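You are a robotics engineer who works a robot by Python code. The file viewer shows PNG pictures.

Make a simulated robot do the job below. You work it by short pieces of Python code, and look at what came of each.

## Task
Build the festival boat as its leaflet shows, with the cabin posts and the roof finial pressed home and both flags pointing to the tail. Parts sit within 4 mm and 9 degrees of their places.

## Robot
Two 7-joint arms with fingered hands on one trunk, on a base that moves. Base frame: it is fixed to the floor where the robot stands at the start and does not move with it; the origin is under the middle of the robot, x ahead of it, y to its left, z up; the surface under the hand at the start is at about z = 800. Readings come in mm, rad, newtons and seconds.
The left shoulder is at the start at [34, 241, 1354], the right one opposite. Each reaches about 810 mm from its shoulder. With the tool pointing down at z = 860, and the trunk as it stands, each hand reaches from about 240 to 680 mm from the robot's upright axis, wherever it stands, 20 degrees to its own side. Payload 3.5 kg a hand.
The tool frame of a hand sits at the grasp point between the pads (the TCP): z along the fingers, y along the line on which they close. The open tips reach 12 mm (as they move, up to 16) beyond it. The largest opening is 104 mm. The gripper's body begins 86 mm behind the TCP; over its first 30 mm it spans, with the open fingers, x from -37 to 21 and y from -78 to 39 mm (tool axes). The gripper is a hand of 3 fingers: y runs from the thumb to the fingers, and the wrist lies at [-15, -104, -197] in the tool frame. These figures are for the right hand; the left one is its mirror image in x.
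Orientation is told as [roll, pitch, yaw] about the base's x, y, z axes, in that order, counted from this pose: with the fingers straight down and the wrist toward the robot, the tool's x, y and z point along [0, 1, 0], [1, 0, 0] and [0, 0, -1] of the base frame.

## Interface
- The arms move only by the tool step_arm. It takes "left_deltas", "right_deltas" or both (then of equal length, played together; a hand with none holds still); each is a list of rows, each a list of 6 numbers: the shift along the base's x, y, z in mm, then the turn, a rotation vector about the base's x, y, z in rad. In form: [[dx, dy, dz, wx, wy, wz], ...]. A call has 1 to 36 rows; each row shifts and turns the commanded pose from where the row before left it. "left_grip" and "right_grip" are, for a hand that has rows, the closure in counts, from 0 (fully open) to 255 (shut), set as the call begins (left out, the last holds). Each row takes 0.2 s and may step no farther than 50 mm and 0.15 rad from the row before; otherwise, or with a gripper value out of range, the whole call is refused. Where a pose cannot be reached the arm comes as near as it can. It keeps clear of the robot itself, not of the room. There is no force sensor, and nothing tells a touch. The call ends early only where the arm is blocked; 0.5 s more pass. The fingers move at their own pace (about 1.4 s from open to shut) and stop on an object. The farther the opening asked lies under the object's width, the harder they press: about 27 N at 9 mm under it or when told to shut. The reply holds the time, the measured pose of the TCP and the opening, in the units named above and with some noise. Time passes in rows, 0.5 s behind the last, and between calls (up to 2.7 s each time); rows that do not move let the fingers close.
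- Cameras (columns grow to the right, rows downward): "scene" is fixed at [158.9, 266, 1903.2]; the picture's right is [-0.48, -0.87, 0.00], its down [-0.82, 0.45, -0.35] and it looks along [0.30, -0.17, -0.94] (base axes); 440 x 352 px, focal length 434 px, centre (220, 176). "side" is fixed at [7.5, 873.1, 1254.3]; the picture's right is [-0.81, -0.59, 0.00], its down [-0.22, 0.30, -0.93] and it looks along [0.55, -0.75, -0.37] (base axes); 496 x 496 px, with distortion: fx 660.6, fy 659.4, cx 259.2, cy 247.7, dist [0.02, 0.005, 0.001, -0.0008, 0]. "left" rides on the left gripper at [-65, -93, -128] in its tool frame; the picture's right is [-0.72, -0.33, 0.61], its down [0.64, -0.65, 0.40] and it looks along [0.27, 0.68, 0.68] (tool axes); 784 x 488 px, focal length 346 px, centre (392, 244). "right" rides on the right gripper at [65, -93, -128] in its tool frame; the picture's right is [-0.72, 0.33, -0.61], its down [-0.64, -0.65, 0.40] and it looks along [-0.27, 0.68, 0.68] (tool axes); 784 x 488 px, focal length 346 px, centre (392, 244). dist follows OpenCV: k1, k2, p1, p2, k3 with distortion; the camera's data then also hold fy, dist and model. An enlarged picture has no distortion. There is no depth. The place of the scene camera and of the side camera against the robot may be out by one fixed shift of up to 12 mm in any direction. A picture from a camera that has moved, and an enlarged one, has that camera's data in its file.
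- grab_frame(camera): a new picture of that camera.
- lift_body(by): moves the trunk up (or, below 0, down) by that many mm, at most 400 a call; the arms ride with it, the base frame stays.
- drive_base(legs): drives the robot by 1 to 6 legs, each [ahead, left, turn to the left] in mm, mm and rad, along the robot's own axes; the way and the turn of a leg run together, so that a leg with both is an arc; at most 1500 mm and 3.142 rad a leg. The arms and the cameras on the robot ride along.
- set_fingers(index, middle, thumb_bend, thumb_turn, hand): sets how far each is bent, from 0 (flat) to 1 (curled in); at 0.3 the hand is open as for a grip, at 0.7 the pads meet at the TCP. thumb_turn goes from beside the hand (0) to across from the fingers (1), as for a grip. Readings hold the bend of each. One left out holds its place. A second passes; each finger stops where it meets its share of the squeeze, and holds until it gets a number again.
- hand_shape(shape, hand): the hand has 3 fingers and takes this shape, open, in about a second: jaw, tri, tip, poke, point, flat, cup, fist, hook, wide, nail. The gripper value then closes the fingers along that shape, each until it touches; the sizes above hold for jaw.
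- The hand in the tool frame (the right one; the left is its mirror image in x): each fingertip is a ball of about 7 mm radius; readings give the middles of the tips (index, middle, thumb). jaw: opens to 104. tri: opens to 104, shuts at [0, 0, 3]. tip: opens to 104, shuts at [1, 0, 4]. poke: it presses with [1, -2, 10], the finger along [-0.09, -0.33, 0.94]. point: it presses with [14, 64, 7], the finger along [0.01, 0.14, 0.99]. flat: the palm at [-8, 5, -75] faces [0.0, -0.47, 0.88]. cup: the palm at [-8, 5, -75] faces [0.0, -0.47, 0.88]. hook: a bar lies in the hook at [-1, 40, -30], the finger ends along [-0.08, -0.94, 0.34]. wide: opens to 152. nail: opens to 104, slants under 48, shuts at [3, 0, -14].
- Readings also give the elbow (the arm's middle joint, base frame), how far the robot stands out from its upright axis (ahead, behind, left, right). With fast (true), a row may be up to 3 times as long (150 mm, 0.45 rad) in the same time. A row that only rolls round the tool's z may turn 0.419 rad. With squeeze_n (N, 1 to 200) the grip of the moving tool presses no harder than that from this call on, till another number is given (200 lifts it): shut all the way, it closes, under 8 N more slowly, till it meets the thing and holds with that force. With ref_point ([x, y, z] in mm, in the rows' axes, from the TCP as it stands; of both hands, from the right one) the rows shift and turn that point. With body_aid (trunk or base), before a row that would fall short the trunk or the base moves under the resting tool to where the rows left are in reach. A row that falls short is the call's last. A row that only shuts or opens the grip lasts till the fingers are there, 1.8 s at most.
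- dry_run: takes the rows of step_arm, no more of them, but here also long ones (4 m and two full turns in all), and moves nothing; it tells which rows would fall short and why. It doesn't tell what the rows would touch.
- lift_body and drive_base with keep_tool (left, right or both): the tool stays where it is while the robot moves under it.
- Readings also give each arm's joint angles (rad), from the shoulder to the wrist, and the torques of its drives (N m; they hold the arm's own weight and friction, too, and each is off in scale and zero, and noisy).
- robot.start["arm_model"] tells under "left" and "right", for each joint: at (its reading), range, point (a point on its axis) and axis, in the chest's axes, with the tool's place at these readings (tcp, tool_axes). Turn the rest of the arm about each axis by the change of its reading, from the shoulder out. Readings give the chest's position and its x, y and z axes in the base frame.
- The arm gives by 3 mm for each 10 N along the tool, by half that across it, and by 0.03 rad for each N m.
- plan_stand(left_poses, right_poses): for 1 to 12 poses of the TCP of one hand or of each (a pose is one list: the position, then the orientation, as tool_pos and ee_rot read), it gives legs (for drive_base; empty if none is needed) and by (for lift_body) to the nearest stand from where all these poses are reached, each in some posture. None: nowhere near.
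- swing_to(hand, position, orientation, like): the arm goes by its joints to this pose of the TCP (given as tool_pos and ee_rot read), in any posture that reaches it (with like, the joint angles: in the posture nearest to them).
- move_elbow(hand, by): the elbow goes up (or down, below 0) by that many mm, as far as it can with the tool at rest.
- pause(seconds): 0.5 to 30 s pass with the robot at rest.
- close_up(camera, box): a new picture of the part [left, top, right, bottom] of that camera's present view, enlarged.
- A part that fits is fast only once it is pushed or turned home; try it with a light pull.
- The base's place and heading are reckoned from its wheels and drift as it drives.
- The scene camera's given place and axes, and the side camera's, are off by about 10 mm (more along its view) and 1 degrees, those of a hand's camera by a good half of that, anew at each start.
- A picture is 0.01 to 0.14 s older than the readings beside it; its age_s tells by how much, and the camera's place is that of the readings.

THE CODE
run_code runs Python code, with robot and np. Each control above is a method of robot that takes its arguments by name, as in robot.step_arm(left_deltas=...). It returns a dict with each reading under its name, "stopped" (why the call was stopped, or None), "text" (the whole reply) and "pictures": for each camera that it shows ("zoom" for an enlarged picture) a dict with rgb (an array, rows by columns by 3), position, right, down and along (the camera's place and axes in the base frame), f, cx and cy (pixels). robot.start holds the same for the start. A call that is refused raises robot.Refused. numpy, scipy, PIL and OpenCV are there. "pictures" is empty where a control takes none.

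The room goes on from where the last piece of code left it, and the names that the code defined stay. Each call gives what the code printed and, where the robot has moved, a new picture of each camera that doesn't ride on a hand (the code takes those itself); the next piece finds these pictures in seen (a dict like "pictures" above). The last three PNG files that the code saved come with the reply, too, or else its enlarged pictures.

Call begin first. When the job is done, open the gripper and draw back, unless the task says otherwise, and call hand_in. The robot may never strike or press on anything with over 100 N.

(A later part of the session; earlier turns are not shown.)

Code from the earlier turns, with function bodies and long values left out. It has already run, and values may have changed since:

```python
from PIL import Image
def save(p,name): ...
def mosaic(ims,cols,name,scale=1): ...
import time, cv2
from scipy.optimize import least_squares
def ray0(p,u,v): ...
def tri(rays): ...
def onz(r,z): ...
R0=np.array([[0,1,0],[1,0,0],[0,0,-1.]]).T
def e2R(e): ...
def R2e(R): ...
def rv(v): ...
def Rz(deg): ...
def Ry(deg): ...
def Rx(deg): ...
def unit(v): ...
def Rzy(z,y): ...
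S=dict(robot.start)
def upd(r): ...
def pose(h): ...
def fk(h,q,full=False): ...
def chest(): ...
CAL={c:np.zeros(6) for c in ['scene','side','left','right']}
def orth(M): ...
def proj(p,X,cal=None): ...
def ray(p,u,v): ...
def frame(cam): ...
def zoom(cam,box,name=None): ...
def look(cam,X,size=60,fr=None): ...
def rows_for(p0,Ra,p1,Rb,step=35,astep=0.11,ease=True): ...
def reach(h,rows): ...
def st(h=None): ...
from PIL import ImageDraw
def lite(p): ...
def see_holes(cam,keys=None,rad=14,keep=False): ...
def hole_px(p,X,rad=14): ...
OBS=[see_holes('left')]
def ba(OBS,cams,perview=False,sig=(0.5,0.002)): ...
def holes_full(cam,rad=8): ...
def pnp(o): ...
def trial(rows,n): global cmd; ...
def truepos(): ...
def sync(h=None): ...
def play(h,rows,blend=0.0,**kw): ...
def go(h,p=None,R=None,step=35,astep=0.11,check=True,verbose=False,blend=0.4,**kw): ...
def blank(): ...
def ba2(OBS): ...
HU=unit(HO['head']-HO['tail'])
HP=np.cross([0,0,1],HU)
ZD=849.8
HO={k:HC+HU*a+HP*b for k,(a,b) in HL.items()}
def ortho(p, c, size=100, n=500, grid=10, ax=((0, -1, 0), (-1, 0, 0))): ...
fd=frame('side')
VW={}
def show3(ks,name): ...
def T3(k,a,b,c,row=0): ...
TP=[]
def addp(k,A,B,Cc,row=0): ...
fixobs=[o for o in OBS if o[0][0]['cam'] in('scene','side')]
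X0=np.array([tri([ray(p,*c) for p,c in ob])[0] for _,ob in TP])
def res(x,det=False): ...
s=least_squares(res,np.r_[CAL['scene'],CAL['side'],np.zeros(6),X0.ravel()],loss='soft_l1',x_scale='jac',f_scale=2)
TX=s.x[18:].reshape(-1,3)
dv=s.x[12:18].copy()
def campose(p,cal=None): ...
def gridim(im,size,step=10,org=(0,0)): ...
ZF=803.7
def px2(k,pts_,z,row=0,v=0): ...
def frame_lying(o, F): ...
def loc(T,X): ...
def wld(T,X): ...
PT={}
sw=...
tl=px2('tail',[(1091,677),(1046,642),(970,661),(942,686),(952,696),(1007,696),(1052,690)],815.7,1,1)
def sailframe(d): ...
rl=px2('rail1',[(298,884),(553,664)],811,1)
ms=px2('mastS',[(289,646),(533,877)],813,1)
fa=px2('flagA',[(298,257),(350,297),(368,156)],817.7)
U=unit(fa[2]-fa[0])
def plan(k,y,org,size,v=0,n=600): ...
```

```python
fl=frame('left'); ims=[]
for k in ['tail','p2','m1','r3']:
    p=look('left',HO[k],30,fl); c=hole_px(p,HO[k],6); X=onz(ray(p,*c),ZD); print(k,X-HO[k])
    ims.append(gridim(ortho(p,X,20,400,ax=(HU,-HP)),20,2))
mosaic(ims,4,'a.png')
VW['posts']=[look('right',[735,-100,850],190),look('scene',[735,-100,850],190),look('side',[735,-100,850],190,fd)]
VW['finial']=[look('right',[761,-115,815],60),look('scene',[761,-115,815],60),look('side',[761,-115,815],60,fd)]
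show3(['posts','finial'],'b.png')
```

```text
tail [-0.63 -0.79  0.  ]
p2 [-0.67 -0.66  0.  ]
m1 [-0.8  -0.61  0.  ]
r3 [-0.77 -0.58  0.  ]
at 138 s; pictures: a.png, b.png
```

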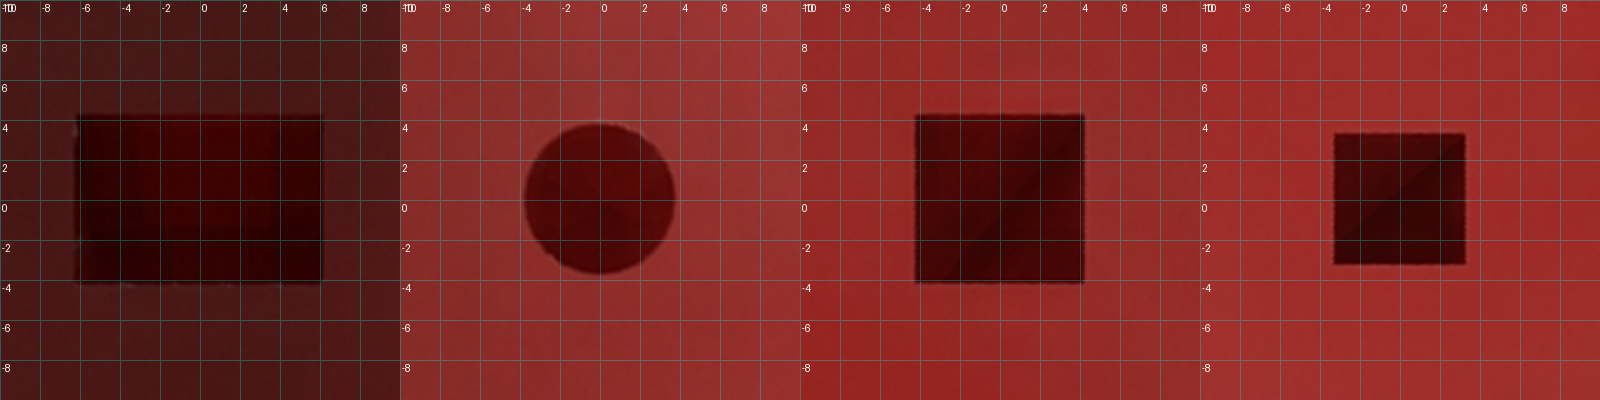

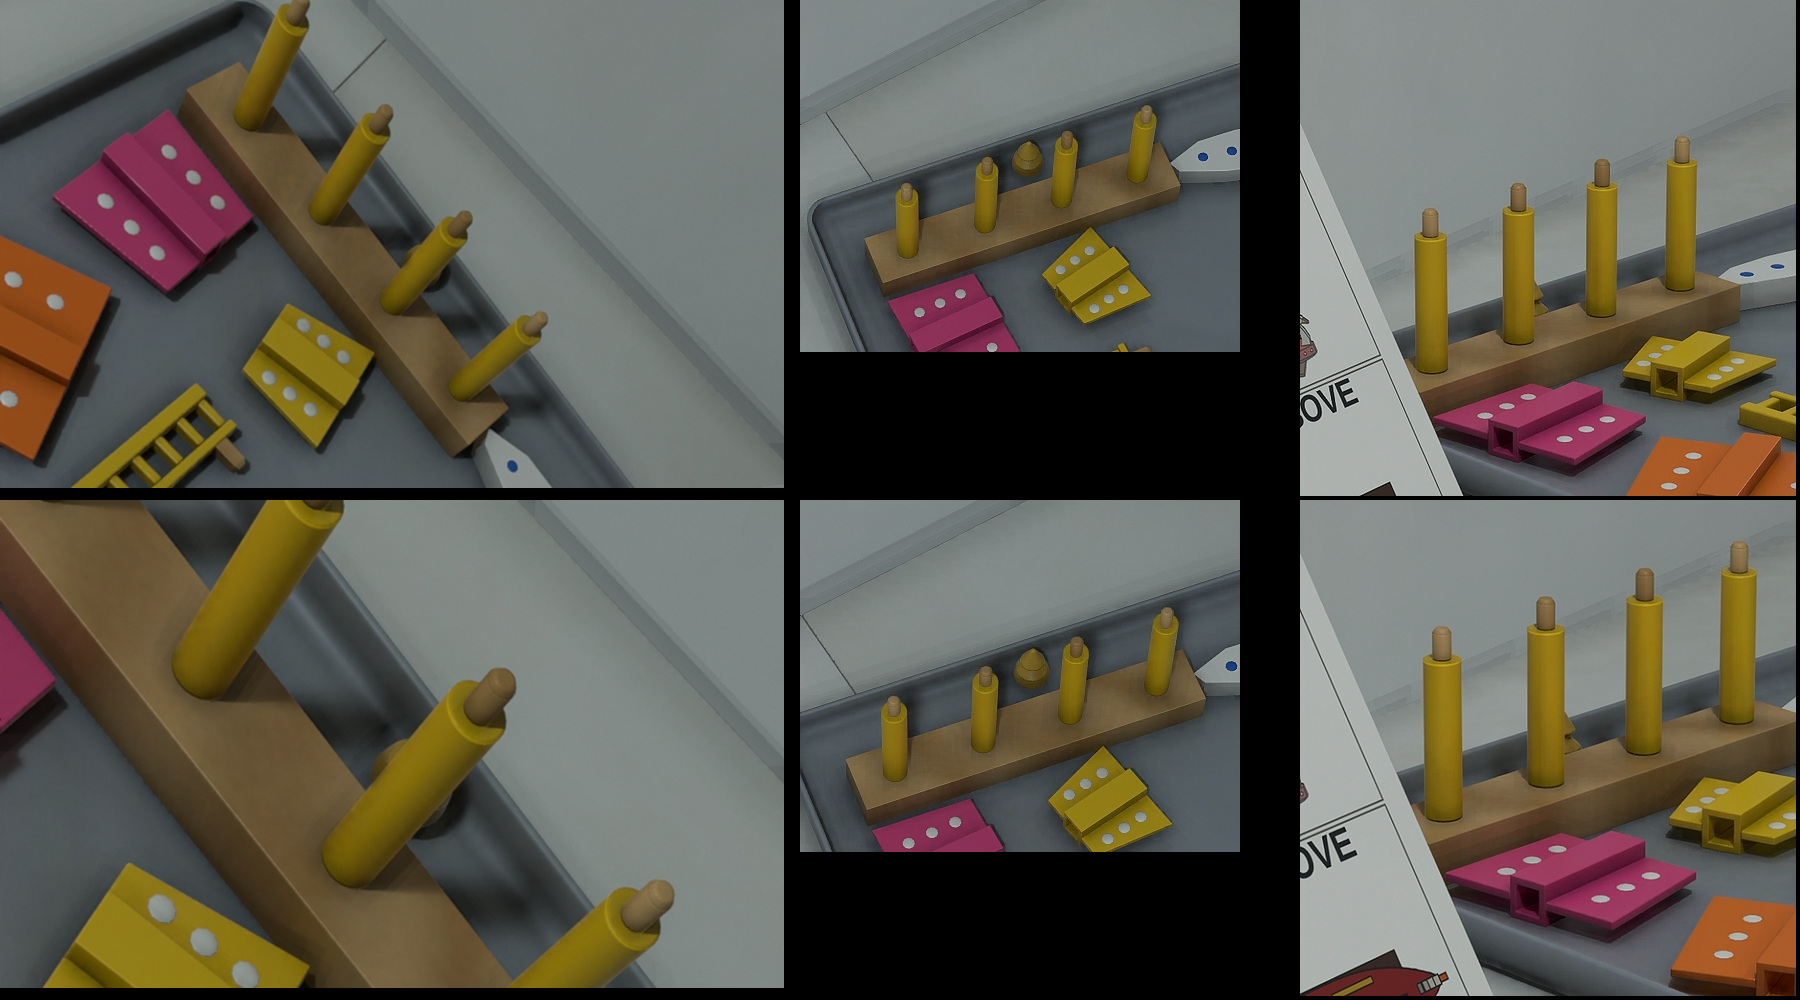

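```python
POST=[]
for a,b,c in [((301,3),(906,186),(1430,211)),((385,110),(987,161),(1518,186)),((465,217),(1067,135),(1602,162)),((540,318),(1147,109),(1682,139))]:
    POST.append(T3('posts',a,b,c))
POST=np.array(POST)
print('holder',T3('posts',(186,90),(880,283),None),T3('posts',(508,408),(1163,146),None),T3('posts',(459,449),(1180,188),(1739,285)))
ax=(unit([-.81,-.59,0]),(0,0,-1))
a=gridim(ortho(VW['finial'][2],[POST[1,0],POST[1,1],850],100,600,ax=ax),100,5,(0,0))
fin=onz(ray(VW['finial'][1],1032-800,668-500),812); print(fin)
b=gridim(ortho(VW['finial'][1],fin,50,600),50,5)
rc=TX[4:8].mean(0); c=gridim(ortho(VW['roof'][2],[rc[0],rc[1],ZF+20],100,600,ax=ax),100,5,(0,20))
mosaic([a,b,c],3,'a.png')
go('right',[450,-200,1150],R0); go('left',[400,420,1180],R0)
CH=[]
for by in [-50,-50,-50,-50]:
    upd(robot.lift_body(by=by)); CH.append((S['chest position'],S['chest axes'][0])); print(CH[-1],S['trunk travel left (down, up)'],S['right_tool_pos'],S['stands out'])
sync(); st()
```

```text
posts [740.14 -35.19 880.07] [1.17 0.8  0.74]
posts [733.58 -79.24 880.64] [0.38 0.36 0.29]
posts [ 727.55 -124.07  880.42] [0.56 0.53 0.38]
posts [ 721.3  -168.75  880.39] [0.64 0.33 0.44]
posts [730.48 -12.36 815.5 ] [0. 0.]
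posts [ 729.21 -189.62  822.5 ] [0.89 0.89]
posts [ 701.91 -184.83  818.69] [2.61 0.72 1.91]
holder [730.48 -12.36 815.5 ] [ 729.21 -189.62  822.5 ] [ 701.91 -184.83  818.69]
[ 762.98 -122.9   812.  ]
([21.8, -0.8, 1304.7], [0.9981, 0.0, -0.062]) [-398.0, 356.0] [450.3, -201.2, 1101.7] [527.0, 240.0, 596.0, 523.0]
([32.8, -0.1, 1254.0], [0.9958, 0.0, -0.0911]) [-348.0, 406.0] [450.3, -201.5, 1050.6] [527.0, 240.0, 591.0, 500.0]
([46.2, 0.7, 1205.9], [0.9918, 0.0, -0.1279]) [-298.0, 456.0] [450.6, -201.4, 1000.0] [527.0, 240.0, 586.0, 477.0]
([61.8, 0.2, 1155.5], [0.9852, 0.0, -0.1712]) [-248.0, 506.0] [451.9, -201.1, 950.4] [528.0, 240.0, 580.0, 469.0]
left [399.9, 419.3, 980.1] [0.002, 0.004, 0.002] w 103.7 q [0.035, 1.031, 0.611, 2.299, 1.131, -1.646, 0.358] elb [85.5, 507.5, 1008.7]
right [451.9, -201.1, 950.4] [-0.003, -0.003, -0.002] w 103.9 q [0.792, 0.585, -0.471, 2.391, 0.553, -2.011, 0.817] elb [253.1, -397.8, 958.1]
chest [61.8, 0.2, 1155.5] [0.9852, 0.0, -0.1712] base [-0.0, -1.6, 0.001]
at 146 s; pictures: scene, side, a.png
```

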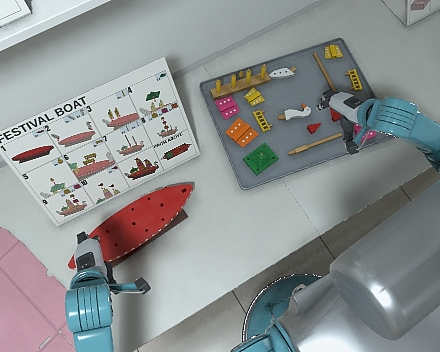

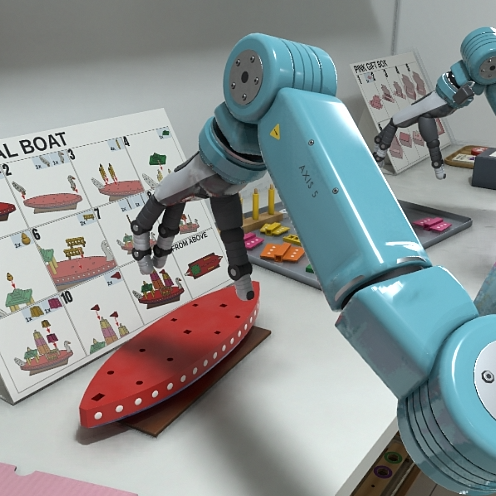

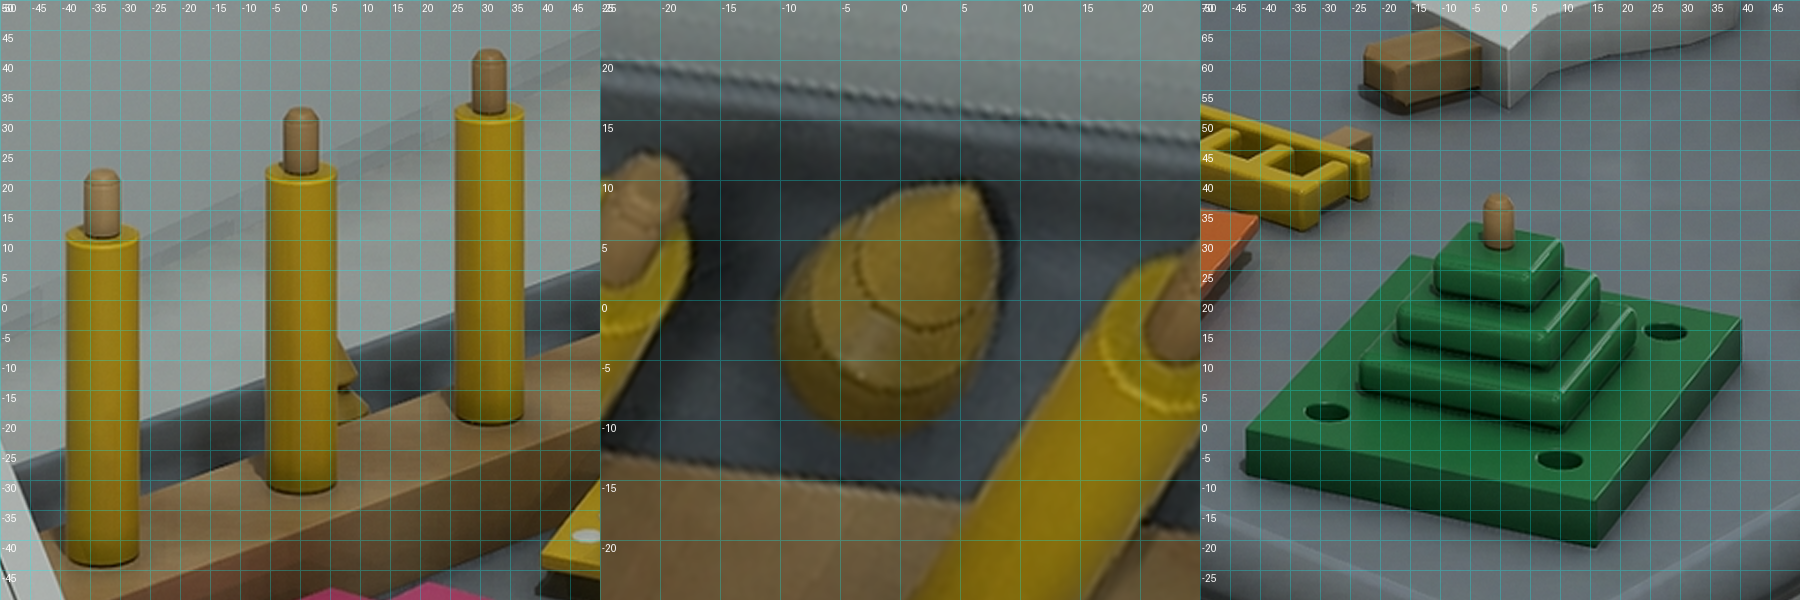

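```python
upd(robot.lift_body(by=100)); sync()
def grip(h,g,n=1,**kw): return play(h,[[0]*6]*n,**{h+'_grip':int(g)},**kw)
GT={}; ims=[]
for shp in ['jaw','tri','tip','nail']:
    upd(robot.hand_shape(shape=shp,hand='left')); GT[shp]=[]
    for g in [0,60,120,160,200,225,255]:
        grip('left',g,2); GT[shp].append((g,S['left_gripper_width'],np.array(S['left_fingertips'])))
        print(shp,g,S['left_gripper_width'],S['left_fingertips'],S['left_bend'])
        if g==200:
            p=pose('left')[0]; ims.append(look('side',p+[0,0,40],130,fd)['rgb']); ims.append(look('left',p,90)['rgb'][:,144:640])
upd(robot.hand_shape(shape='jaw',hand='left'))
mosaic(ims[0::2]+ims[1::2],4,'a.png',0.8)
```

```text
jaw 0 103.7 [[-6.4, 57.6, 2.4], [11.4, 58.2, 3.3], [-0.1, -59.1, 1.6]] [0.3, 0.3, 0.3, 0.97]
jaw 60 77.8 [[-5.6, 45.4, 4.0], [11.0, 46.2, 3.8], [0.6, -46.4, 2.8]] [0.4, 0.4, 0.41, 0.99]
jaw 120 53.5 [[-6.0, 34.7, 4.1], [11.0, 35.2, 4.5], [0.0, -35.1, 2.6]] [0.49, 0.49, 0.5, 1.0]
jaw 160 38.4 [[-5.7, 25.8, 4.0], [11.1, 27.4, 4.3], [-0.1, -26.5, 3.1]] [0.55, 0.55, 0.56, 1.0]
jaw 200 21.0 [[-6.0, 18.2, 3.6], [10.5, 17.8, 4.2], [-0.7, -19.2, 3.1]] [0.61, 0.61, 0.62, 1.0]
jaw 225 11.5 [[-6.2, 12.6, 3.6], [11.2, 12.6, 4.6], [0.3, -14.4, 3.3]] [0.65, 0.66, 0.66, 1.0]
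jaw 255 0.0 [[-7.1, 3.8, 4.8], [9.4, 2.3, 2.8], [-0.5, -0.2, 1.7]] [0.7, 0.71, 0.7, 1.0]
tri 0 103.7 [[-9.1, 58.3, 3.7], [8.0, 58.9, 3.9], [0.6, -58.8, 1.8]] [0.3, 0.3, 0.3, 0.97]
tri 60 77.1 [[-9.0, 47.3, 4.3], [8.4, 45.7, 4.2], [-0.1, -47.9, 3.2]] [0.39, 0.4, 0.41, 0.99]
tri 120 53.7 [[-8.8, 34.5, 4.2], [7.3, 34.4, 3.5], [-0.1, -34.3, 2.6]] [0.49, 0.49, 0.5, 1.0]
tri 160 38.0 [[-8.6, 26.1, 4.1], [9.0, 25.9, 4.2], [0.4, -27.3, 3.0]] [0.55, 0.55, 0.56, 1.0]
tri 200 23.6 [[-7.8, 17.7, 3.8], [9.3, 18.0, 4.0], [-0.7, -18.5, 2.1]] [0.61, 0.62, 0.61, 1.0]
tri 225 13.5 [[-9.3, 13.5, 4.4], [9.2, 12.7, 4.0], [0.2, -14.5, 2.9]] [0.65, 0.66, 0.65, 1.0]
tri 255 0.0 [[-9.8, 1.1, 2.5], [8.9, 1.2, 3.9], [-1.4, -1.6, 0.8]] [0.71, 0.72, 0.71, 1.0]
tip 0 93.7 [[-0.6, 53.7, 4.0], [8.7, -3.7, -46.4], [0.0, -59.0, 0.6]] [0.33, 0.93, 0.35, 0.97]
tip 60 55.2 [[-0.7, 35.4, 3.7], [8.7, -3.7, -46.4], [0.0, -34.9, 3.2]] [0.48, 0.93, 0.49, 1.0]
tip 120 54.6 [[-0.1, 34.0, 4.7], [8.7, -3.7, -46.4], [0.0, -34.9, 3.2]] [0.48, 0.93, 0.5, 1.0]
tip 160 37.4 [[-0.3, 26.5, 3.7], [8.7, -3.7, -46.4], [1.1, -27.5, 4.1]] [0.55, 0.93, 0.56, 1.0]
tip 200 19.3 [[0.3, 16.9, 3.8], [8.7, -3.7, -46.4], [1.0, -17.9, 3.6]] [0.61, 0.93, 0.62, 1.0]
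tip 225 11.5 [[-0.2, 13.4, 4.3], [8.7, -3.7, -46.4], [1.1, -13.3, 2.4]] [0.65, 0.93, 0.66, 1.0]
tip 255 0.0 [[-1.9, 2.7, 3.7], [9.2, -4.6, -51.7], [3.1, -3.3, 2.2]] [0.7, 0.96, 0.72, 1.0]
nail 0 97.1 [[0.0, 58.3, 2.2], [8.5, -4.0, -47.0], [-0.2, -59.0, 1.3]] [0.3, 0.93, 0.35, 0.98]
nail 60 76.9 [[0.0, 46.3, 4.2], [8.5, -4.0, -47.0], [0.5, -47.5, 2.8]] [0.39, 0.93, 0.41, 0.99]
nail 120 56.3 [[-1.0, 27.2, -8.4], [9.1, -3.7, -50.5], [-0.2, -27.6, -8.2]] [0.62, 0.95, 0.37, 1.0]
nail 160 38.5 [[-2.4, 26.8, -14.2], [8.5, -3.8, -47.2], [-2.4, -26.3, -14.6]] [0.66, 0.93, 0.44, 1.0]
nail 200 23.3 [[-3.5, 18.3, -14.7], [8.5, -3.8, -47.2], [-2.4, -18.3, -14.8]] [0.72, 0.93, 0.5, 1.0]
nail 225 12.3 [[-2.6, 12.5, -13.7], [9.6, -4.5, -48.1], [-2.1, -14.1, -16.5]] [0.74, 0.93, 0.5, 1.0]
nail 255 0.0 [[-3.8, 3.1, -14.4], [9.1, -3.7, -49.5], [-2.4, -5.8, -14.7]] [0.77, 0.95, 0.51, 1.0]
at 191 s; pictures: scene, side, a.png
```

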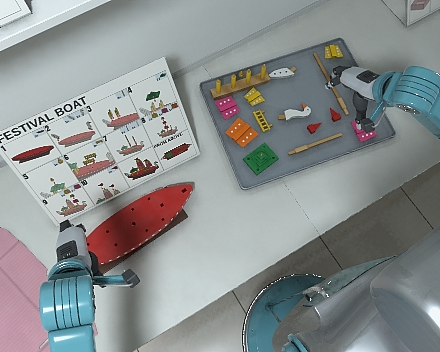

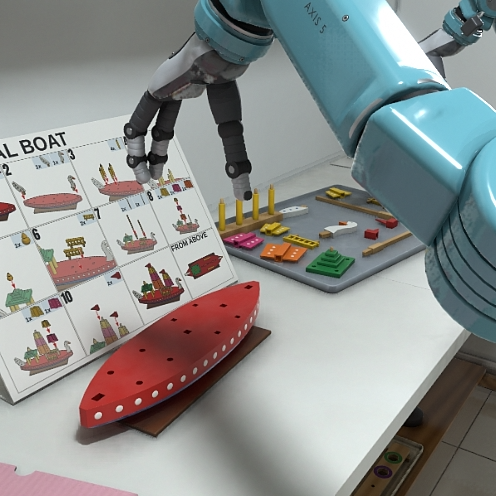

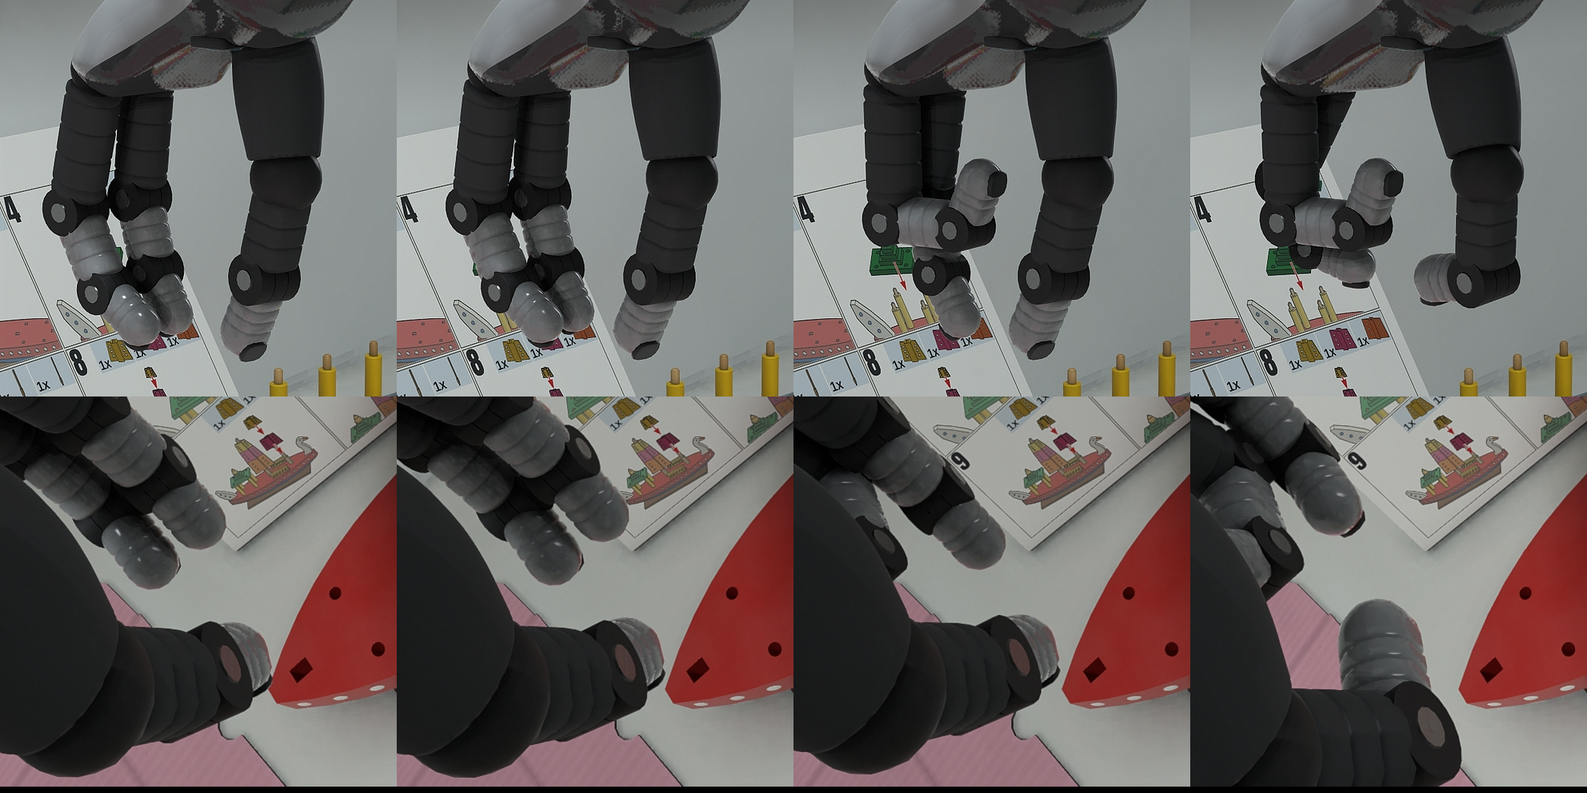

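```python
lib=r'''
def earclip(P):
    n=np.zeros(3)
    for i in range(len(P)): n+=np.cross(P[i],P[(i+1)%len(P)])
    idx=list(range(len(P))); T=[]; guard=0
    while len(idx)>3 and guard<500:
        guard+=1
        for j in range(len(idx)):
            a,b,c=idx[j-1],idx[j],idx[(j+1)%len(idx)]
            if np.cross(P[b]-P[a],P[c]-P[b])@n<=0: continue
            if any(all(np.cross(P[v]-P[u],P[k]-P[u])@n>=0 for u,v in((a,b),(b,c),(c,a))) for k in idx if k not in(a,b,c)): continue
            T.append((a,b,c)); idx.pop(j); break
    T.append(tuple(idx[:3])); return [P[list(t)] for t in T]
def loft(rings,col,solid=True):
    Rg=[np.array(r,float) for r in rings]; n=len(Rg[0]); V=np.vstack(Rg)
    F=[list(range(n))[::-1],[len(V)-n+i for i in range(n)]]
    for k in range(len(Rg)-1):
        for i in range(n): F.append([k*n+i,k*n+(i+1)%n,(k+1)*n+(i+1)%n,(k+1)*n+i])
    N=[sum(np.cross(V[f[i]],V[f[(i+1)%len(f)]]) for i in range(len(f))) for f in F]
    sg=np.sign(sum(N[i]@V[f[0]] for i,f in enumerate(F))); N=[sg*unit(x) for x in N]
    E={}
    for j,f in enumerate(F):
        for i in range(len(f)): E.setdefault(tuple(sorted((f[i],f[(i+1)%len(f)]))),[]).append(j)
    edges=[(V[a],V[b],N[fs[0]],N[fs[1]]) for (a,b),fs in E.items()]
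    tris=[t for f in F for t in earclip(V[f])] if solid else []
    return dict(edges=edges,tris=tris,col=col)
def rect(x0,x1,y0,y1,z): return [(x0,y0,z),(x1,y0,z),(x1,y1,z),(x0,y1,z)]
def box(x0,x1,y0,y1,z0,z1,col): return loft([rect(x0,x1,y0,y1,z0),rect(x0,x1,y0,y1,z1)],col)
def prism(poly,t,col): return loft([[(x,-t/2,z) for x,z in poly],[(x,t/2,z) for x,z in poly]],col)
def peg(x,a,b,L,ch,col='wood'): return loft([rect(x-a/2+ch,x+a/2-ch,-b/2+ch,b/2-ch,-L),rect(x-a/2,x+a/2,-b/2,b/2,-L+ch*1.3),rect(x-a/2,x+a/2,-b/2,b/2,0)],col)
def rev(prof,col,c=(0,0),n=20,solid=True):
    t=np.arange(n)*2*np.pi/n
    return loft([np.c_[c[0]+r*np.cos(t),c[1]+r*np.sin(t),np.full(n,z)] for r,z in prof],col,solid)
def dot(x,z,y,r,col):
    t=np.arange(12)*np.pi/6; s=np.sign(y)
    return loft([np.c_[x+r*np.cos(t),np.full(12,yy),z+r*np.sin(t)] for yy in(y-0.3*s,y+0.05*s)],col,False)
def model(pieces):
    M={'A':[],'B':[],'N1':[],'N2':[],'col':[],'tris':[],'tcol':[]}
    for p in pieces:
        for a,b,n1,n2 in p['edges']:
            M['A'].append(a);M['B'].append(b);M['N1'].append(n1);M['N2'].append(n2);M['col'].append(p['col'])
        M['tris']+=p['tris']; M['tcol']+=[p['col']]*len(p['tris'])
    return {k:np.array(v) for k,v in M.items()}
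def raycast(M,o,D):
    T=M['tris']; e1=T[:,1]-T[:,0]; e2=T[:,2]-T[:,0]; s=o-T[:,0]; n=np.cross(e1,e2)
    a=-(D@n.T); a=np.where(np.abs(a)<1e-9,1e-9,a)
    u=(D@np.cross(e2,s).T)/a; v=(D@np.cross(s,e1).T)/a; t=np.sum(s*n,1)/a
    t=np.where((u>=0)&(v>=0)&(u+v<=1)&(t>0),t,1e9); j=t.argmin(1)
    return t[np.arange(len(D)),j],j
def samples(M,T,p,sp=1.2):
    o=loc(T,campose(p)[0]); v=o-(M['A']+M['B'])/2
    f1=np.sum(M['N1']*v,1)>0; f2=np.sum(M['N2']*v,1)>0
    sil=f1!=f2; cre=f1&f2&(np.sum(M['N1']*M['N2'],1)<0.7)
    X=[];Nn=[];Cc=[];Sl=[]
    for i in np.where(sil|cre)[0]:
        d=M['B'][i]-M['A'][i]; L=np.linalg.norm(d); n=max(1,int(round(L/sp)))
        nn=unit(np.cross(d,v[i]))
        if nn@(M['N1'][i]+M['N2'][i])<0: nn=-nn
        for t in (np.arange(n)+0.5)/n: X.append(M['A'][i]+t*d); Nn.append(nn); Cc.append(M['col'][i]); Sl.append(sil[i])
    X,Nn,Cc,Sl=map(np.array,(X,Nn,Cc,Sl)); dist=np.linalg.norm(X-o,axis=1)
    Xo=X+0.03*Nn; t,j=raycast(M,o,(Xo-o)/dist[:,None]); vis=t>dist-0.35
    Xo=X+0.6*Nn; t,j=raycast(M,o,(Xo-o)/dist[:,None]); outer=(t>1e8)|(M['tcol'][j]!=Cc)
    return X[vis],Nn[vis],Cc[vis],outer[vis]
def classes(p):
    if 'cls' not in p:
        im=cv2.GaussianBlur(p['rgb'].astype(np.float32),(0,0),0.9); hsv=cv2.cvtColor(im/255,cv2.COLOR_RGB2HSV); h,s,v=hsv[...,0],hsv[...,1],hsv[...,2]
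        ok=v>0.07
        p['sm']=np.sqrt(im)*16
        p['cls']={'wood':ok&(h>18)&(h<50)&(s>0.22)&(s<0.72),'yellow':ok&(h>36)&(h<66)&(s>0.55),'orange':ok&(h>10)&(h<36)&(s>0.55),'pink':ok&(h>305)&(h<352)&(s>0.35),'red':ok&((h>340)|(h<14))&(s>0.4),'green':ok&(h>110)&(h<165)&(s>0.35),'white':(s<0.2)&(v>0.25),'blue':ok&(h>200)&(h<240)&(s>0.45),'dark':v<0.22,'gold':ok&(h>25)&(h<62)&(s>0.4),'any':v>-1}
    return p['cls']
def bil(im,uv): return cv2.remap(im,(uv[...,0]-.5).astype(np.float32),(uv[...,1]-.5).astype(np.float32),cv2.INTER_LINEAR,borderMode=cv2.BORDER_REPLICATE)
def match(M,T,p,sig,skip=()):
    X,Nn,Cc,outer=samples(M,T,p); cls=classes(p); H,W=p['rgb'].shape[:2]
    uv=proj(p,wld(T,X)); n2=proj(p,wld(T,X+0.1*Nn))-uv; s=np.linalg.norm(n2,axis=1)/0.1; n2=n2/(s[:,None]*0.1)
    ok=(uv[:,0]>4)&(uv[:,0]<W-4)&(uv[:,1]>4)&(uv[:,1]<H-4)&~np.isin(Cc,list(skip))
    if sig>0.7: ok&=outer
    X,Cc,outer,uv,n2,s=X[ok],Cc[ok],outer[ok],uv[ok],n2[ok],s[ok]
    if len(X)==0: return X,uv,n2,s,s
    sm=np.median(s); Rr=int(max(4,2.5*sig*sm)); ts=np.arange(-Rr-4,Rr+4.1,0.5); G=uv[:,None]+ts[None,:,None]*n2[:,None]
    tg=np.stack([-n2[:,1],n2[:,0]],1)[:,None]
    I=(bil(p['sm'],G)+bil(p['sm'],G+1.5*tg)+bil(p['sm'],G-1.5*tg))/3; K=np.zeros(G.shape[:2],np.float32)
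    for c in set(Cc): K[Cc==c]=bil(cls[c].astype(np.float32),G[Cc==c])
    g=np.linalg.norm(I[:,10:-6]-I[:,6:-10],axis=2); kin=K[:,2:-14]; kout=K[:,14:-2]; tt=ts[8:-8]
    wh=np.isin(Cc,['white','any'])[:,None]
    sc=np.minimum(g,25+0.2*g)*kin*np.where(outer[:,None],np.where(wh,1,1-0.85*kout),kout)
    mx=np.zeros_like(g,bool); mx[:,1:-1]=(g[:,1:-1]>=g[:,:-2])&(g[:,1:-1]>=g[:,2:])
    sc2=sc*mx*np.exp(-0.5*(tt/max(1.5,sig*sm))**2); j=sc2.argmax(1); ar=np.arange(len(j)); good=(sc[ar,j]>4)&(sc2[ar,j]>0.3)
    j=np.clip(j,1,len(tt)-2); a,b,c=g[ar,j-1],g[ar,j],g[ar,j+1]; off=np.clip(0.5*(a-c)/np.minimum(a-2*b+c,-1e-6),-.5,.5)*0.5
    tgt=uv+(tt[j]+off)[:,None]*n2; w=np.where(outer,1,0.5)*np.minimum(1,sc[ar,j]/12)
    return X[good],tgt[good],n2[good],s[good],w[good]
def fit(M,T,views,sigs=(2,2,1.2,1.2,0.6,0.6,0.35,0.35),prior=(3,3,3,.1,.1,.1),shift=None,skip=(),verbose=True,piv=None):
    # prior: sd of the change, in the part's own axes; shift: sd of a free image shift for each view (mm)
    views=[v for v in views if v is not None]; shift=np.array(shift if shift is not None else [0]*len(views),float)
    piv=M['A'].mean(0) if piv is None else np.array(piv,float); x=np.zeros(6+2*len(views)); pr=np.maximum(np.r_[prior,np.repeat(shift,2)],1e-4)
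    def TT(x): Rm=rv(x[3:6]); return T[0]+T[1]@(x[:3]+piv-Rm@piv),T[1]@Rm
    def vv(i,x):
        p=views[i]; classes(p); q=dict(p); s=p['f']/np.linalg.norm(T[0]-campose(p)[0]); q['cx']=p['cx']+x[6+2*i]*s; q['cy']=p['cy']+x[7+2*i]*s; return q
    for sig in sigs:
        ms=[match(M,TT(x),vv(i,x),sig,skip) for i in range(len(views))]
        def rr(x):
            Tx=TT(x); return [np.sum((proj(vv(i,x),wld(Tx,m[0]))-m[1])*m[2],1)/m[3] for i,m in enumerate(ms)]
        w0=np.concatenate([m[4] for m in ms])
        for it in range(4):
            r=np.concatenate(rr(x)); J=np.column_stack([(np.concatenate(rr(x+np.eye(len(x))[k]*1e-4))-r)/1e-4 for k in range(len(x))])
            w=w0/(1+(r/(0.6*sig))**2)/(0.5+0.5*sig)**2
            Hs=J.T@(J*w[:,None])+np.diag(1/pr**2); x=x-np.linalg.solve(Hs,J.T@(w*r)+x/pr**2)
    if verbose: print('fit: d',x[:3],np.degrees(x[3:6]),'shift',x[6:] if shift.any() else '',[(len(r),round(float(np.median(np.abs(r))),2) if len(r) else 0) for r in rr(x)],'sd',np.sqrt(np.diag(np.linalg.inv(Hs)))[:6]*[1,1,1,57,57,57])
    fit.views=[vv(i,x) for i in range(len(views))]
    return TT(x)
def overlay(M,T,p,marks=(),col=(0,255,255)):
    im=p['rgb'].copy()
    if M is not None:
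        X=samples(M,T,p,0.8)[0]
        for u,v in proj(p,wld(T,X)):
            if 0<=u<im.shape[1]-1 and 0<=v<im.shape[0]-1: im[int(v-.5):int(v-.5)+2,int(u-.5):int(u-.5)+2]=col
    for X in marks:
        u,v=proj(p,X); cv2.drawMarker(im,(int(u),int(v)),(255,255,0),cv2.MARKER_CROSS,10,1)
    return im
def strip(ims,name,h=440):
    ims=[cv2.resize(i,(int(i.shape[1]*h/i.shape[0]),h),interpolation=cv2.INTER_AREA if i.shape[0]>h else cv2.INTER_CUBIC) for i in ims]
    Image.fromarray(np.hstack(ims)).save(name)
def showfit(M,T,name='a.png',marks=(),h=440): strip([overlay(M,T,v,marks) for v in fit.views],name,h)
'''
open('fitlib.py','w').write(lib); exec(lib)
def sail(h,a,b,dx,dz,col):
    P=[box(-7,7,-7,7,-h/2,h/2,col)]
    for s in(1,-1):
        P.append(prism([(s*7,-h/2+.3),(s*a,-h/2+.3),(s*b,h/2-.3),(s*7,h/2-.3)],3,col))
        P+=[dot(s*dx,z,y,2.75,'white') for z in(-dz,0,dz) for y in(1.5,-1.5)]
    return model(P)
def mast(L): return model([peg(0,8,8,20,1.3),box(-6,6,-6,6,0,35,'wood'),loft([rect(-4,4,-4,4,35),rect(-4,4,-4,4,L-1.5),rect(-3,3,-3,3,L)],'wood')])
MD={}
MD['swan']=model([prism([(-14.6,0),(14.8,0),(18.9,15.5),(14.3,33.2),(7.2,48),(8.2,53.4),(15.2,55.8),(23.1,65.3),(13.6,73.5),(3.6,72.8),(-5.8,63.6),(-7.6,50),(-3.3,33.4),(-4.9,17.6)],12,'white'),prism([(15.2,55.8),(34.3,52.5),(23.1,65.3)],6,'orange'),peg(0,12,8,20,1.3)])
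MD['tail']=model([prism([(14.5,0),(4.6,18.5),(-10,37),(-28,55),(-36,55),(-34.7,33.7),(-24,13),(-14.7,0)],12,'white'),peg(0,12,8,20,1.3)]+[dot(x,z,y,2.75,'blue') for x,z in loc(PT['tail'],TX[1:4])[:,[0,2]] for y in(6,-6)])
MD['orange']=sail(60,37.3,32.6,21.25,15,'orange'); MD['pink']=sail(50,32.7,26.7,18.5,12.5,'pink'); MD['yellow']=sail(40,26.3,19,15.05,10,'yellow')
MD['rail']=model([box(-34,34,-3.5,3.5,0,4,'yellow'),box(-34,34,-3.5,3.5,16,22,'yellow')]+[box(x-2,x+2,-3.3,3.3,4,16,'yellow') for x in(-30,-18,-6,6,18,30)]+[peg(x,6,6,12,1.2) for x in(-24,24)])
MD['flag']=model([box(-7,7,-7,7,0,23,'red'),prism([(-7,0.5),(-7,21),(-37,11)],3,'red')])
MD['mastS']=mast(140)
ims=[]
for k,m in [('swan','swan'),('tail','tail'),('orange','orange'),('rail1','rail'),('flagA','flag'),('mastS','mastS')]:
    t=time.time(); PT[k]=fit(MD[m],PT[k],VW[k],shift=[0,.3,.3]); print(k,PT[k][0],PT[k][1][2],time.time()-t)
    ims.append(overlay(MD[m],PT[k],fit.views[0]))
mosaic(ims,2,'a.png')
```

```text
fit: d [-0.21  0.26 -0.31] [-0.07  0.67  1.99] shift [ 0.   -0.   -0.07 -0.1   0.15  0.2 ] [(326, 0.16), (411, 0.22), (411, 0.17)] sd [0.15 0.31 0.08 0.14 0.11 0.33]
swan [ 583.21 -163.42  809.7 ] [0.03 1.   0.  ] 0.8330881595611572
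fit: d [-0.18 -0.22 -0.33] [ 0.68 -1.33 -0.18] shift [-0.    0.   -0.   -0.18  0.05 -0.04] [(268, 0.22), (308, 0.23), (236, 0.09)] sd [0.22 0.34 0.23 0.25 0.23 0.3 ]
tail [ 702.02 -253.35  809.69] [-0.    1.   -0.01] 1.0832250118255615
fit: d [ 0.13  0.06 -0.26] [-0.36  0.25 -0.62] shift [ 0.    0.   -0.35 -0.2  -0.19  0.05] [(600, 0.15), (532, 0.21), (535, 0.12)] sd [0.14 0.24 0.06 0.15 0.09 0.14]
orange [597.67 -30.45 810.77] [-0.01  1.    0.01] 1.2347886562347412
fit: d [-0.61  0.15 -1.2 ] [0.47 0.83 0.04] shift [-0.    0.   -0.08 -0.11  0.1  -0.11] [(564, 0.11), (633, 0.27), (550, 0.16)] sd [0.14 0.28 0.06 0.27 0.1  0.13]
rail1 [ 603.47 -109.74  807.68] [ 0.    1.   -0.01] 1.0686664581298828
fit: d [-0.63 -0.02  0.8 ] [-0.94  1.96 -0.29] shift [-0.    0.   -0.02 -0.15 -0.02  0.02] [(184, 0.15), (192, 0.23), (159, 0.26)] sd [0.15 0.37 0.13 0.72 0.26 0.47]
flagA [ 504.33 -207.61  810.53] [-0.01  1.    0.02] 0.6343743801116943
fit: d [ 0.82  0.56 -0.28] [ 1.14 -0.35  4.32] shift [ 0.   -0.    0.08  0.21  0.15 -0.06] [(469, 0.12), (466, 0.14), (488, 0.28)] sd [0.06 0.32 0.11 0.09 0.04 0.43]
mastS [ 479.46 -131.47  810.24] [ 0.08  1.   -0.02] 0.9897267818450928
at 191 s; pictures: a.png
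```

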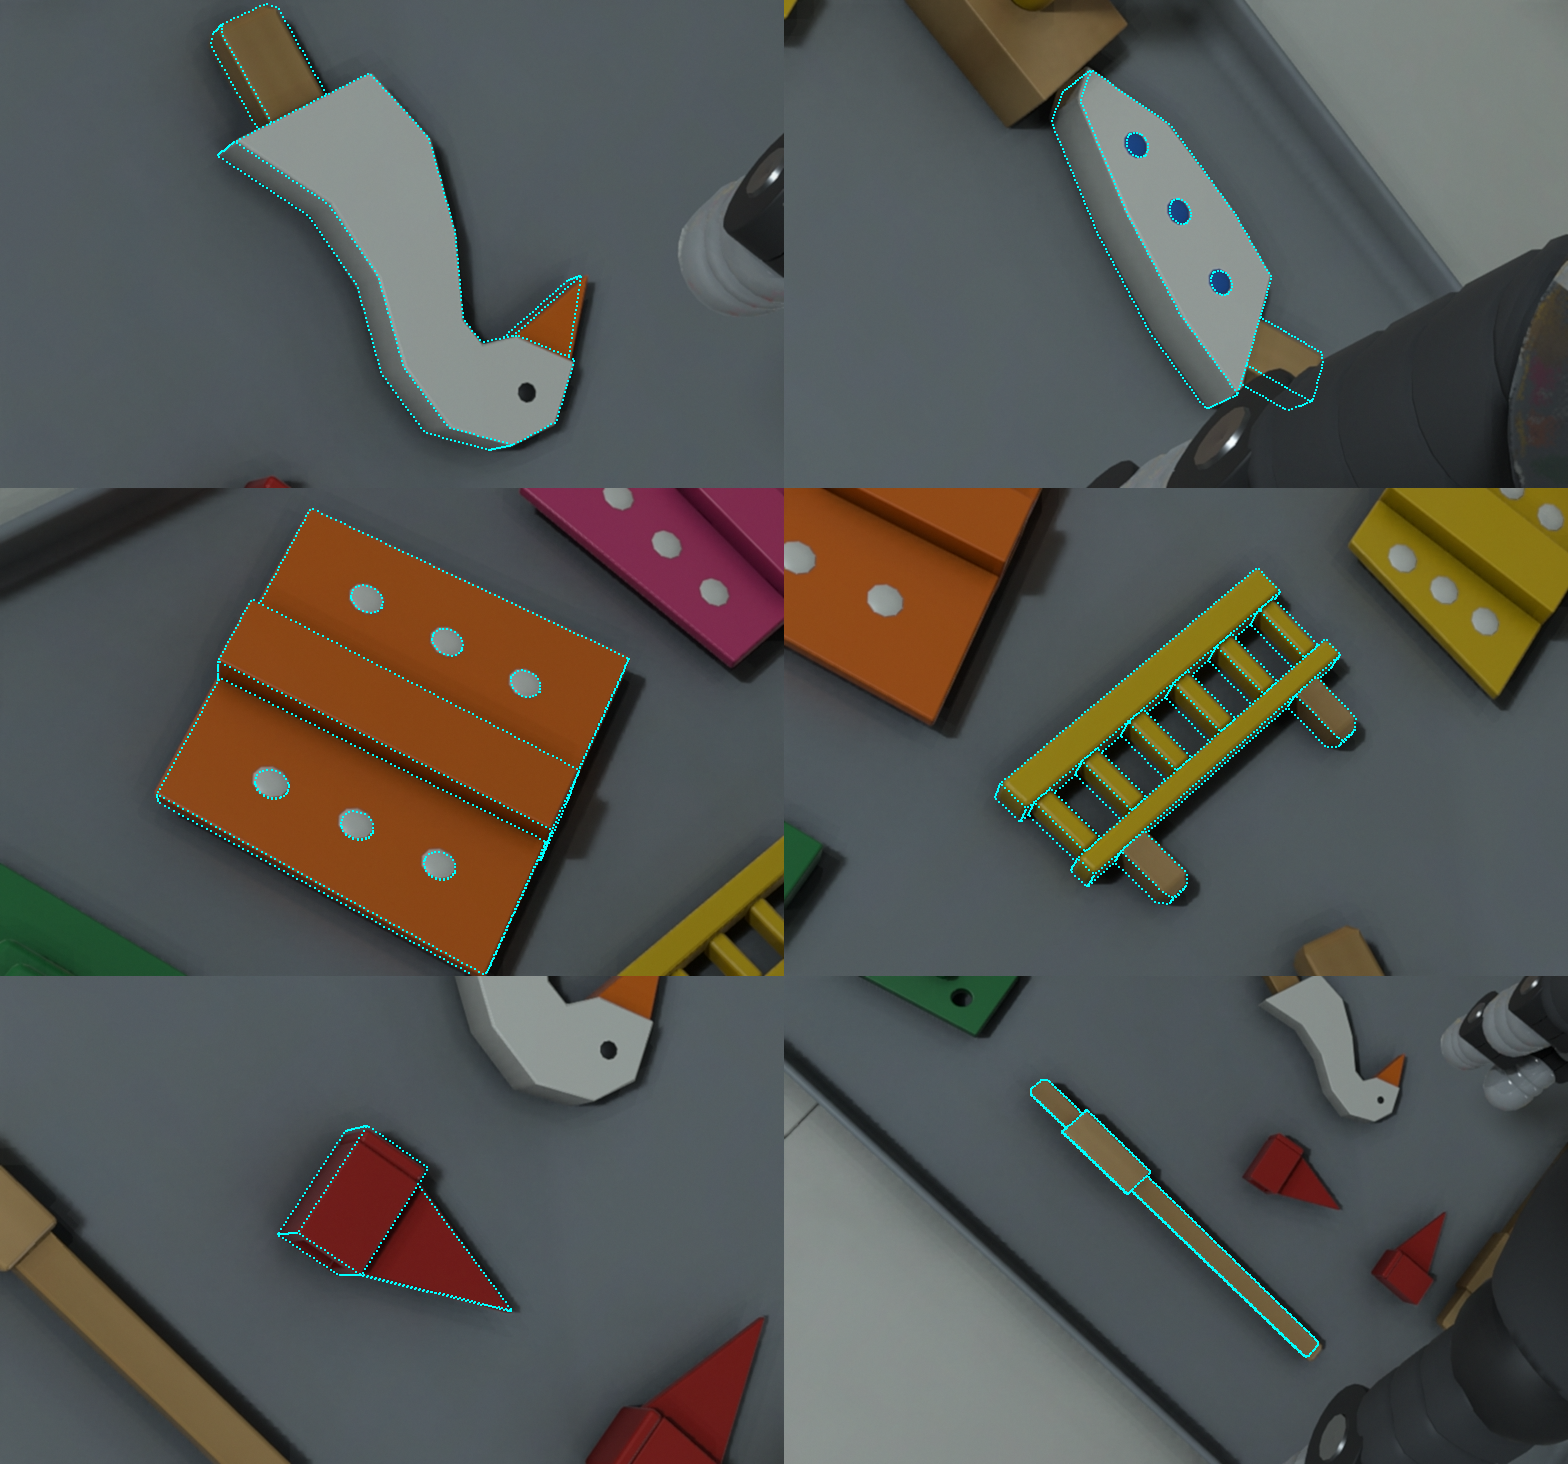

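```python
def refine(build,th,T,views,prior=(3,.3,3,.003,.05,.003),sd=0.8,sigs=(1.2,0.6,0.6,0.35,0.35,.35),shift=None):
    th=np.array(th,float); th0=th.copy(); views=[v for v in views if v is not None]
    for sig in sigs:
        M=build(th); T=fit(M,T,views,sigs=(sig,),prior=prior,shift=shift or [0]+[.3]*(len(views)-1),verbose=False); vs=fit.views
        ms=[match(M,T,v,sig) for v in vs]; D=M['B']-M['A']; ids=[]
        for m in ms:
            t=np.clip(np.einsum('nej,ej->ne',m[0][:,None]-M['A'],D)/np.sum(D*D,1),0,1); d=np.linalg.norm(m[0][:,None]-M['A']-t[...,None]*D,axis=2); i=d.argmin(1); ids.append((i,t[np.arange(len(i)),i]))
        def rr(th):
            M=build(th); return np.concatenate([np.sum((proj(v,wld(T,M['A'][i]+t[:,None]*(M['B'][i]-M['A'][i])))-m[1])*m[2],1)/m[3] for v,m,(i,t) in zip(vs,ms,ids)])
        r=rr(th); J=np.column_stack([(rr(th+np.eye(len(th))[k]*0.01)-r)/0.01 for k in range(len(th))])
        w=np.concatenate([m[4] for m in ms])/(1+(r/(0.6*sig))**2)/0.3**2
        th=th-np.linalg.solve(J.T@(J*w[:,None])+np.eye(len(th))/sd**2,J.T@(w*r)+(th-th0)/sd**2)
    print(th,'med',np.median(np.abs(r)),T[0]); return th,T
def flat(T,z): return frame_lying([T[0][0],T[0][1],z],T[1][:,0])
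def b_swan(t): return model([prism([(t[0],0),(t[1],0)]+list(t[2:26].reshape(-1,2)),12,'white'),prism([(15.2,55.8),(t[26],t[27]),(23.1,65.3)],t[28],'orange'),peg(0,t[29],t[30],t[31],1.3)])
th,PT['swan']=refine(b_swan,[-14.6,14.8,18.9,15.5,14.3,33.2,7.2,48,8.2,53.4,15.2,55.8,23.1,65.3,13.6,73.5,3.6,72.8,-5.8,63.6,-7.6,50,-3.3,33.4,-4.9,17.6,34.3,52.5,7,12,8,20],flat(PT['swan'],809.7),VW['swan']); MD['swan']=b_swan(th)
def b_tail(t): return model([prism([(t[0],0),(t[1],t[2]),(t[3],t[4]),(t[5],t[6]),(t[7],t[6]),(t[8],t[9]),(t[10],t[11]),(t[12],0)],12,'white'),peg(0,t[13],t[14],t[15],1.3)]+[dot(x,z,y,2.75,'blue') for x,z in t[16:22].reshape(3,2) for y in(6,-6)])
th,PT['tail']=refine(b_tail,np.r_[14.5,4.6,18.5,-10,37,-28,55,-36,-34.7,33.7,-24,13,-14.7,12,8,20,loc(PT['tail'],TX[1:4])[:,[0,2]].ravel()],flat(PT['tail'],809.7),VW['tail']); MD['tail']=b_tail(th)
def b_rail(t): return model([box(-t[0],t[0],-t[1],t[1],0,t[2],'yellow'),box(-t[0],t[0],-t[1],t[1],t[3],t[4],'yellow')]+[box(x*t[5]-t[6],x*t[5]+t[6],-t[7],t[7],t[2],t[3],'yellow') for x in np.linspace(-1,1,6)]+[peg(x,t[8],t[8],t[9],1.2) for x in(-24,24)])
th,PT['rail1']=refine(b_rail,[34,3.5,4,16,22,30,2,3.3,6,12],flat(PT['rail1'],807.6),VW['rail1']); MD['rail']=b_rail(th)
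def b_flag(t): return model([box(-t[0],t[0],-t[0],t[0],0,t[1],'red'),prism([(-t[0],t[2]),(-t[0],t[3]),(t[4],t[5])],t[6],'red')])
th,PT['flagA']=refine(b_flag,[7,23,.5,21,-37,11,3],flat(PT['flagA'],810.6),VW['flagA']); MD['flag']=b_flag(th)
def b_sail(h,col):
    def b(t):
        P=[box(-t[0],t[0],-t[0],t[0],-t[1],t[1],col)]
        for s in(1,-1):
            P.append(prism([(s*t[0],-t[2]),(s*t[3],-t[2]),(s*t[4],t[2]),(s*t[0],t[2])],t[5],col))
            P+=[dot(s*t[6],z,y*(t[5]/2+t[8]),t[7],'white') for z in(-h/4,0,h/4) for y in(1,-1)]
        return model(P)
    return b
for k,m,h,a,b,dx in [('orange','orange',60,37.3,32.6,21.25),('pink1','pink',50,32.7,26.7,18.5),('yel1','yellow',40,26.3,19,15.05)]:
    th,PT[k]=refine(b_sail(h,m),[7,h/2,h/2-.3,a,b,3,dx,2.75,0.1],flat(PT[k],810.6),VW[k]); MD[m]=b_sail(h,m)(th)
def b_mast(t): return model([peg(0,t[0],t[0],t[1],1.3),box(-t[2],t[2],-t[2],t[2],0,t[3],'wood'),loft([rect(-t[4],t[4],-t[4],t[4],t[3]),rect(-t[4],t[4],-t[4],t[4],t[5]-1.5),rect(-3,3,-3,3,t[5])],'wood')])
T=flat(PT['mastS'],809.9); T=(T[0],T[1]@Rx(0.9))
th,PT['mastS']=refine(b_mast,[8,20,6,35,4,142.5],T,VW['mastS'],prior=(3,.5,3,.02,.05,.001)); MD['mastS']=b_mast(th); thS=th
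strip([VW[k][i]['rgb'] for k,i in [('yel2',1),('rail2',1),('pink2',1),('mastL',1)]],'a.png',352)
```

```text
[-13.89  15.4   19.3   15.75  14.42  33.25   7.16  47.92   8.03  53.63  15.08  55.97  22.72  65.77  13.1   73.56   3.3   72.77  -5.71  63.84  -7.56
  49.81  -3.39  33.65  -4.28  17.58  35.76  53.31   7.44  11.96   7.95  20.18] med 0.12083441429756267 [ 582.82 -163.38  809.82]
[ 14.11   3.83  18.03 -10.41  36.89 -26.85  54.41 -35.91 -34.49  34.34 -24.33  13.13 -15.05  11.81   7.8   19.99 -25.64  40.32 -17.    26.09  -7.37
  11.87] med 0.10383845239744727 [ 701.68 -253.42  809.74]
[33.59  3.6   3.71 16.08 21.69 29.97  1.52  2.99  5.88 12.06] med 0.13850134847202472 [ 603.63 -109.56  807.77]
[  6.82  22.39   0.79  21.84 -37.67  11.     2.18] med 0.09824949189582433 [ 504.26 -207.47  810.81]
[ 6.94 29.99 30.04 37.8  32.83  2.27 21.23  2.93  0.54] med 0.08353237593936652 [597.72 -30.32 810.71]
[ 6.91 24.88 24.91 32.88 26.89  2.46 18.47  2.88  0.42] med 0.0731821890186805 [686.78 -35.69 810.72]
[ 6.89 19.99 19.99 26.81 18.89  2.34 14.95  2.97  0.49] med 0.07108900796409165 [ 678.67 -115.99  810.75]
[  7.64  20.01   5.69  34.61   3.84 142.57] med 0.11604094545581181 [ 479.46 -131.52  810.24]
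at 191 s; pictures: a.png
```

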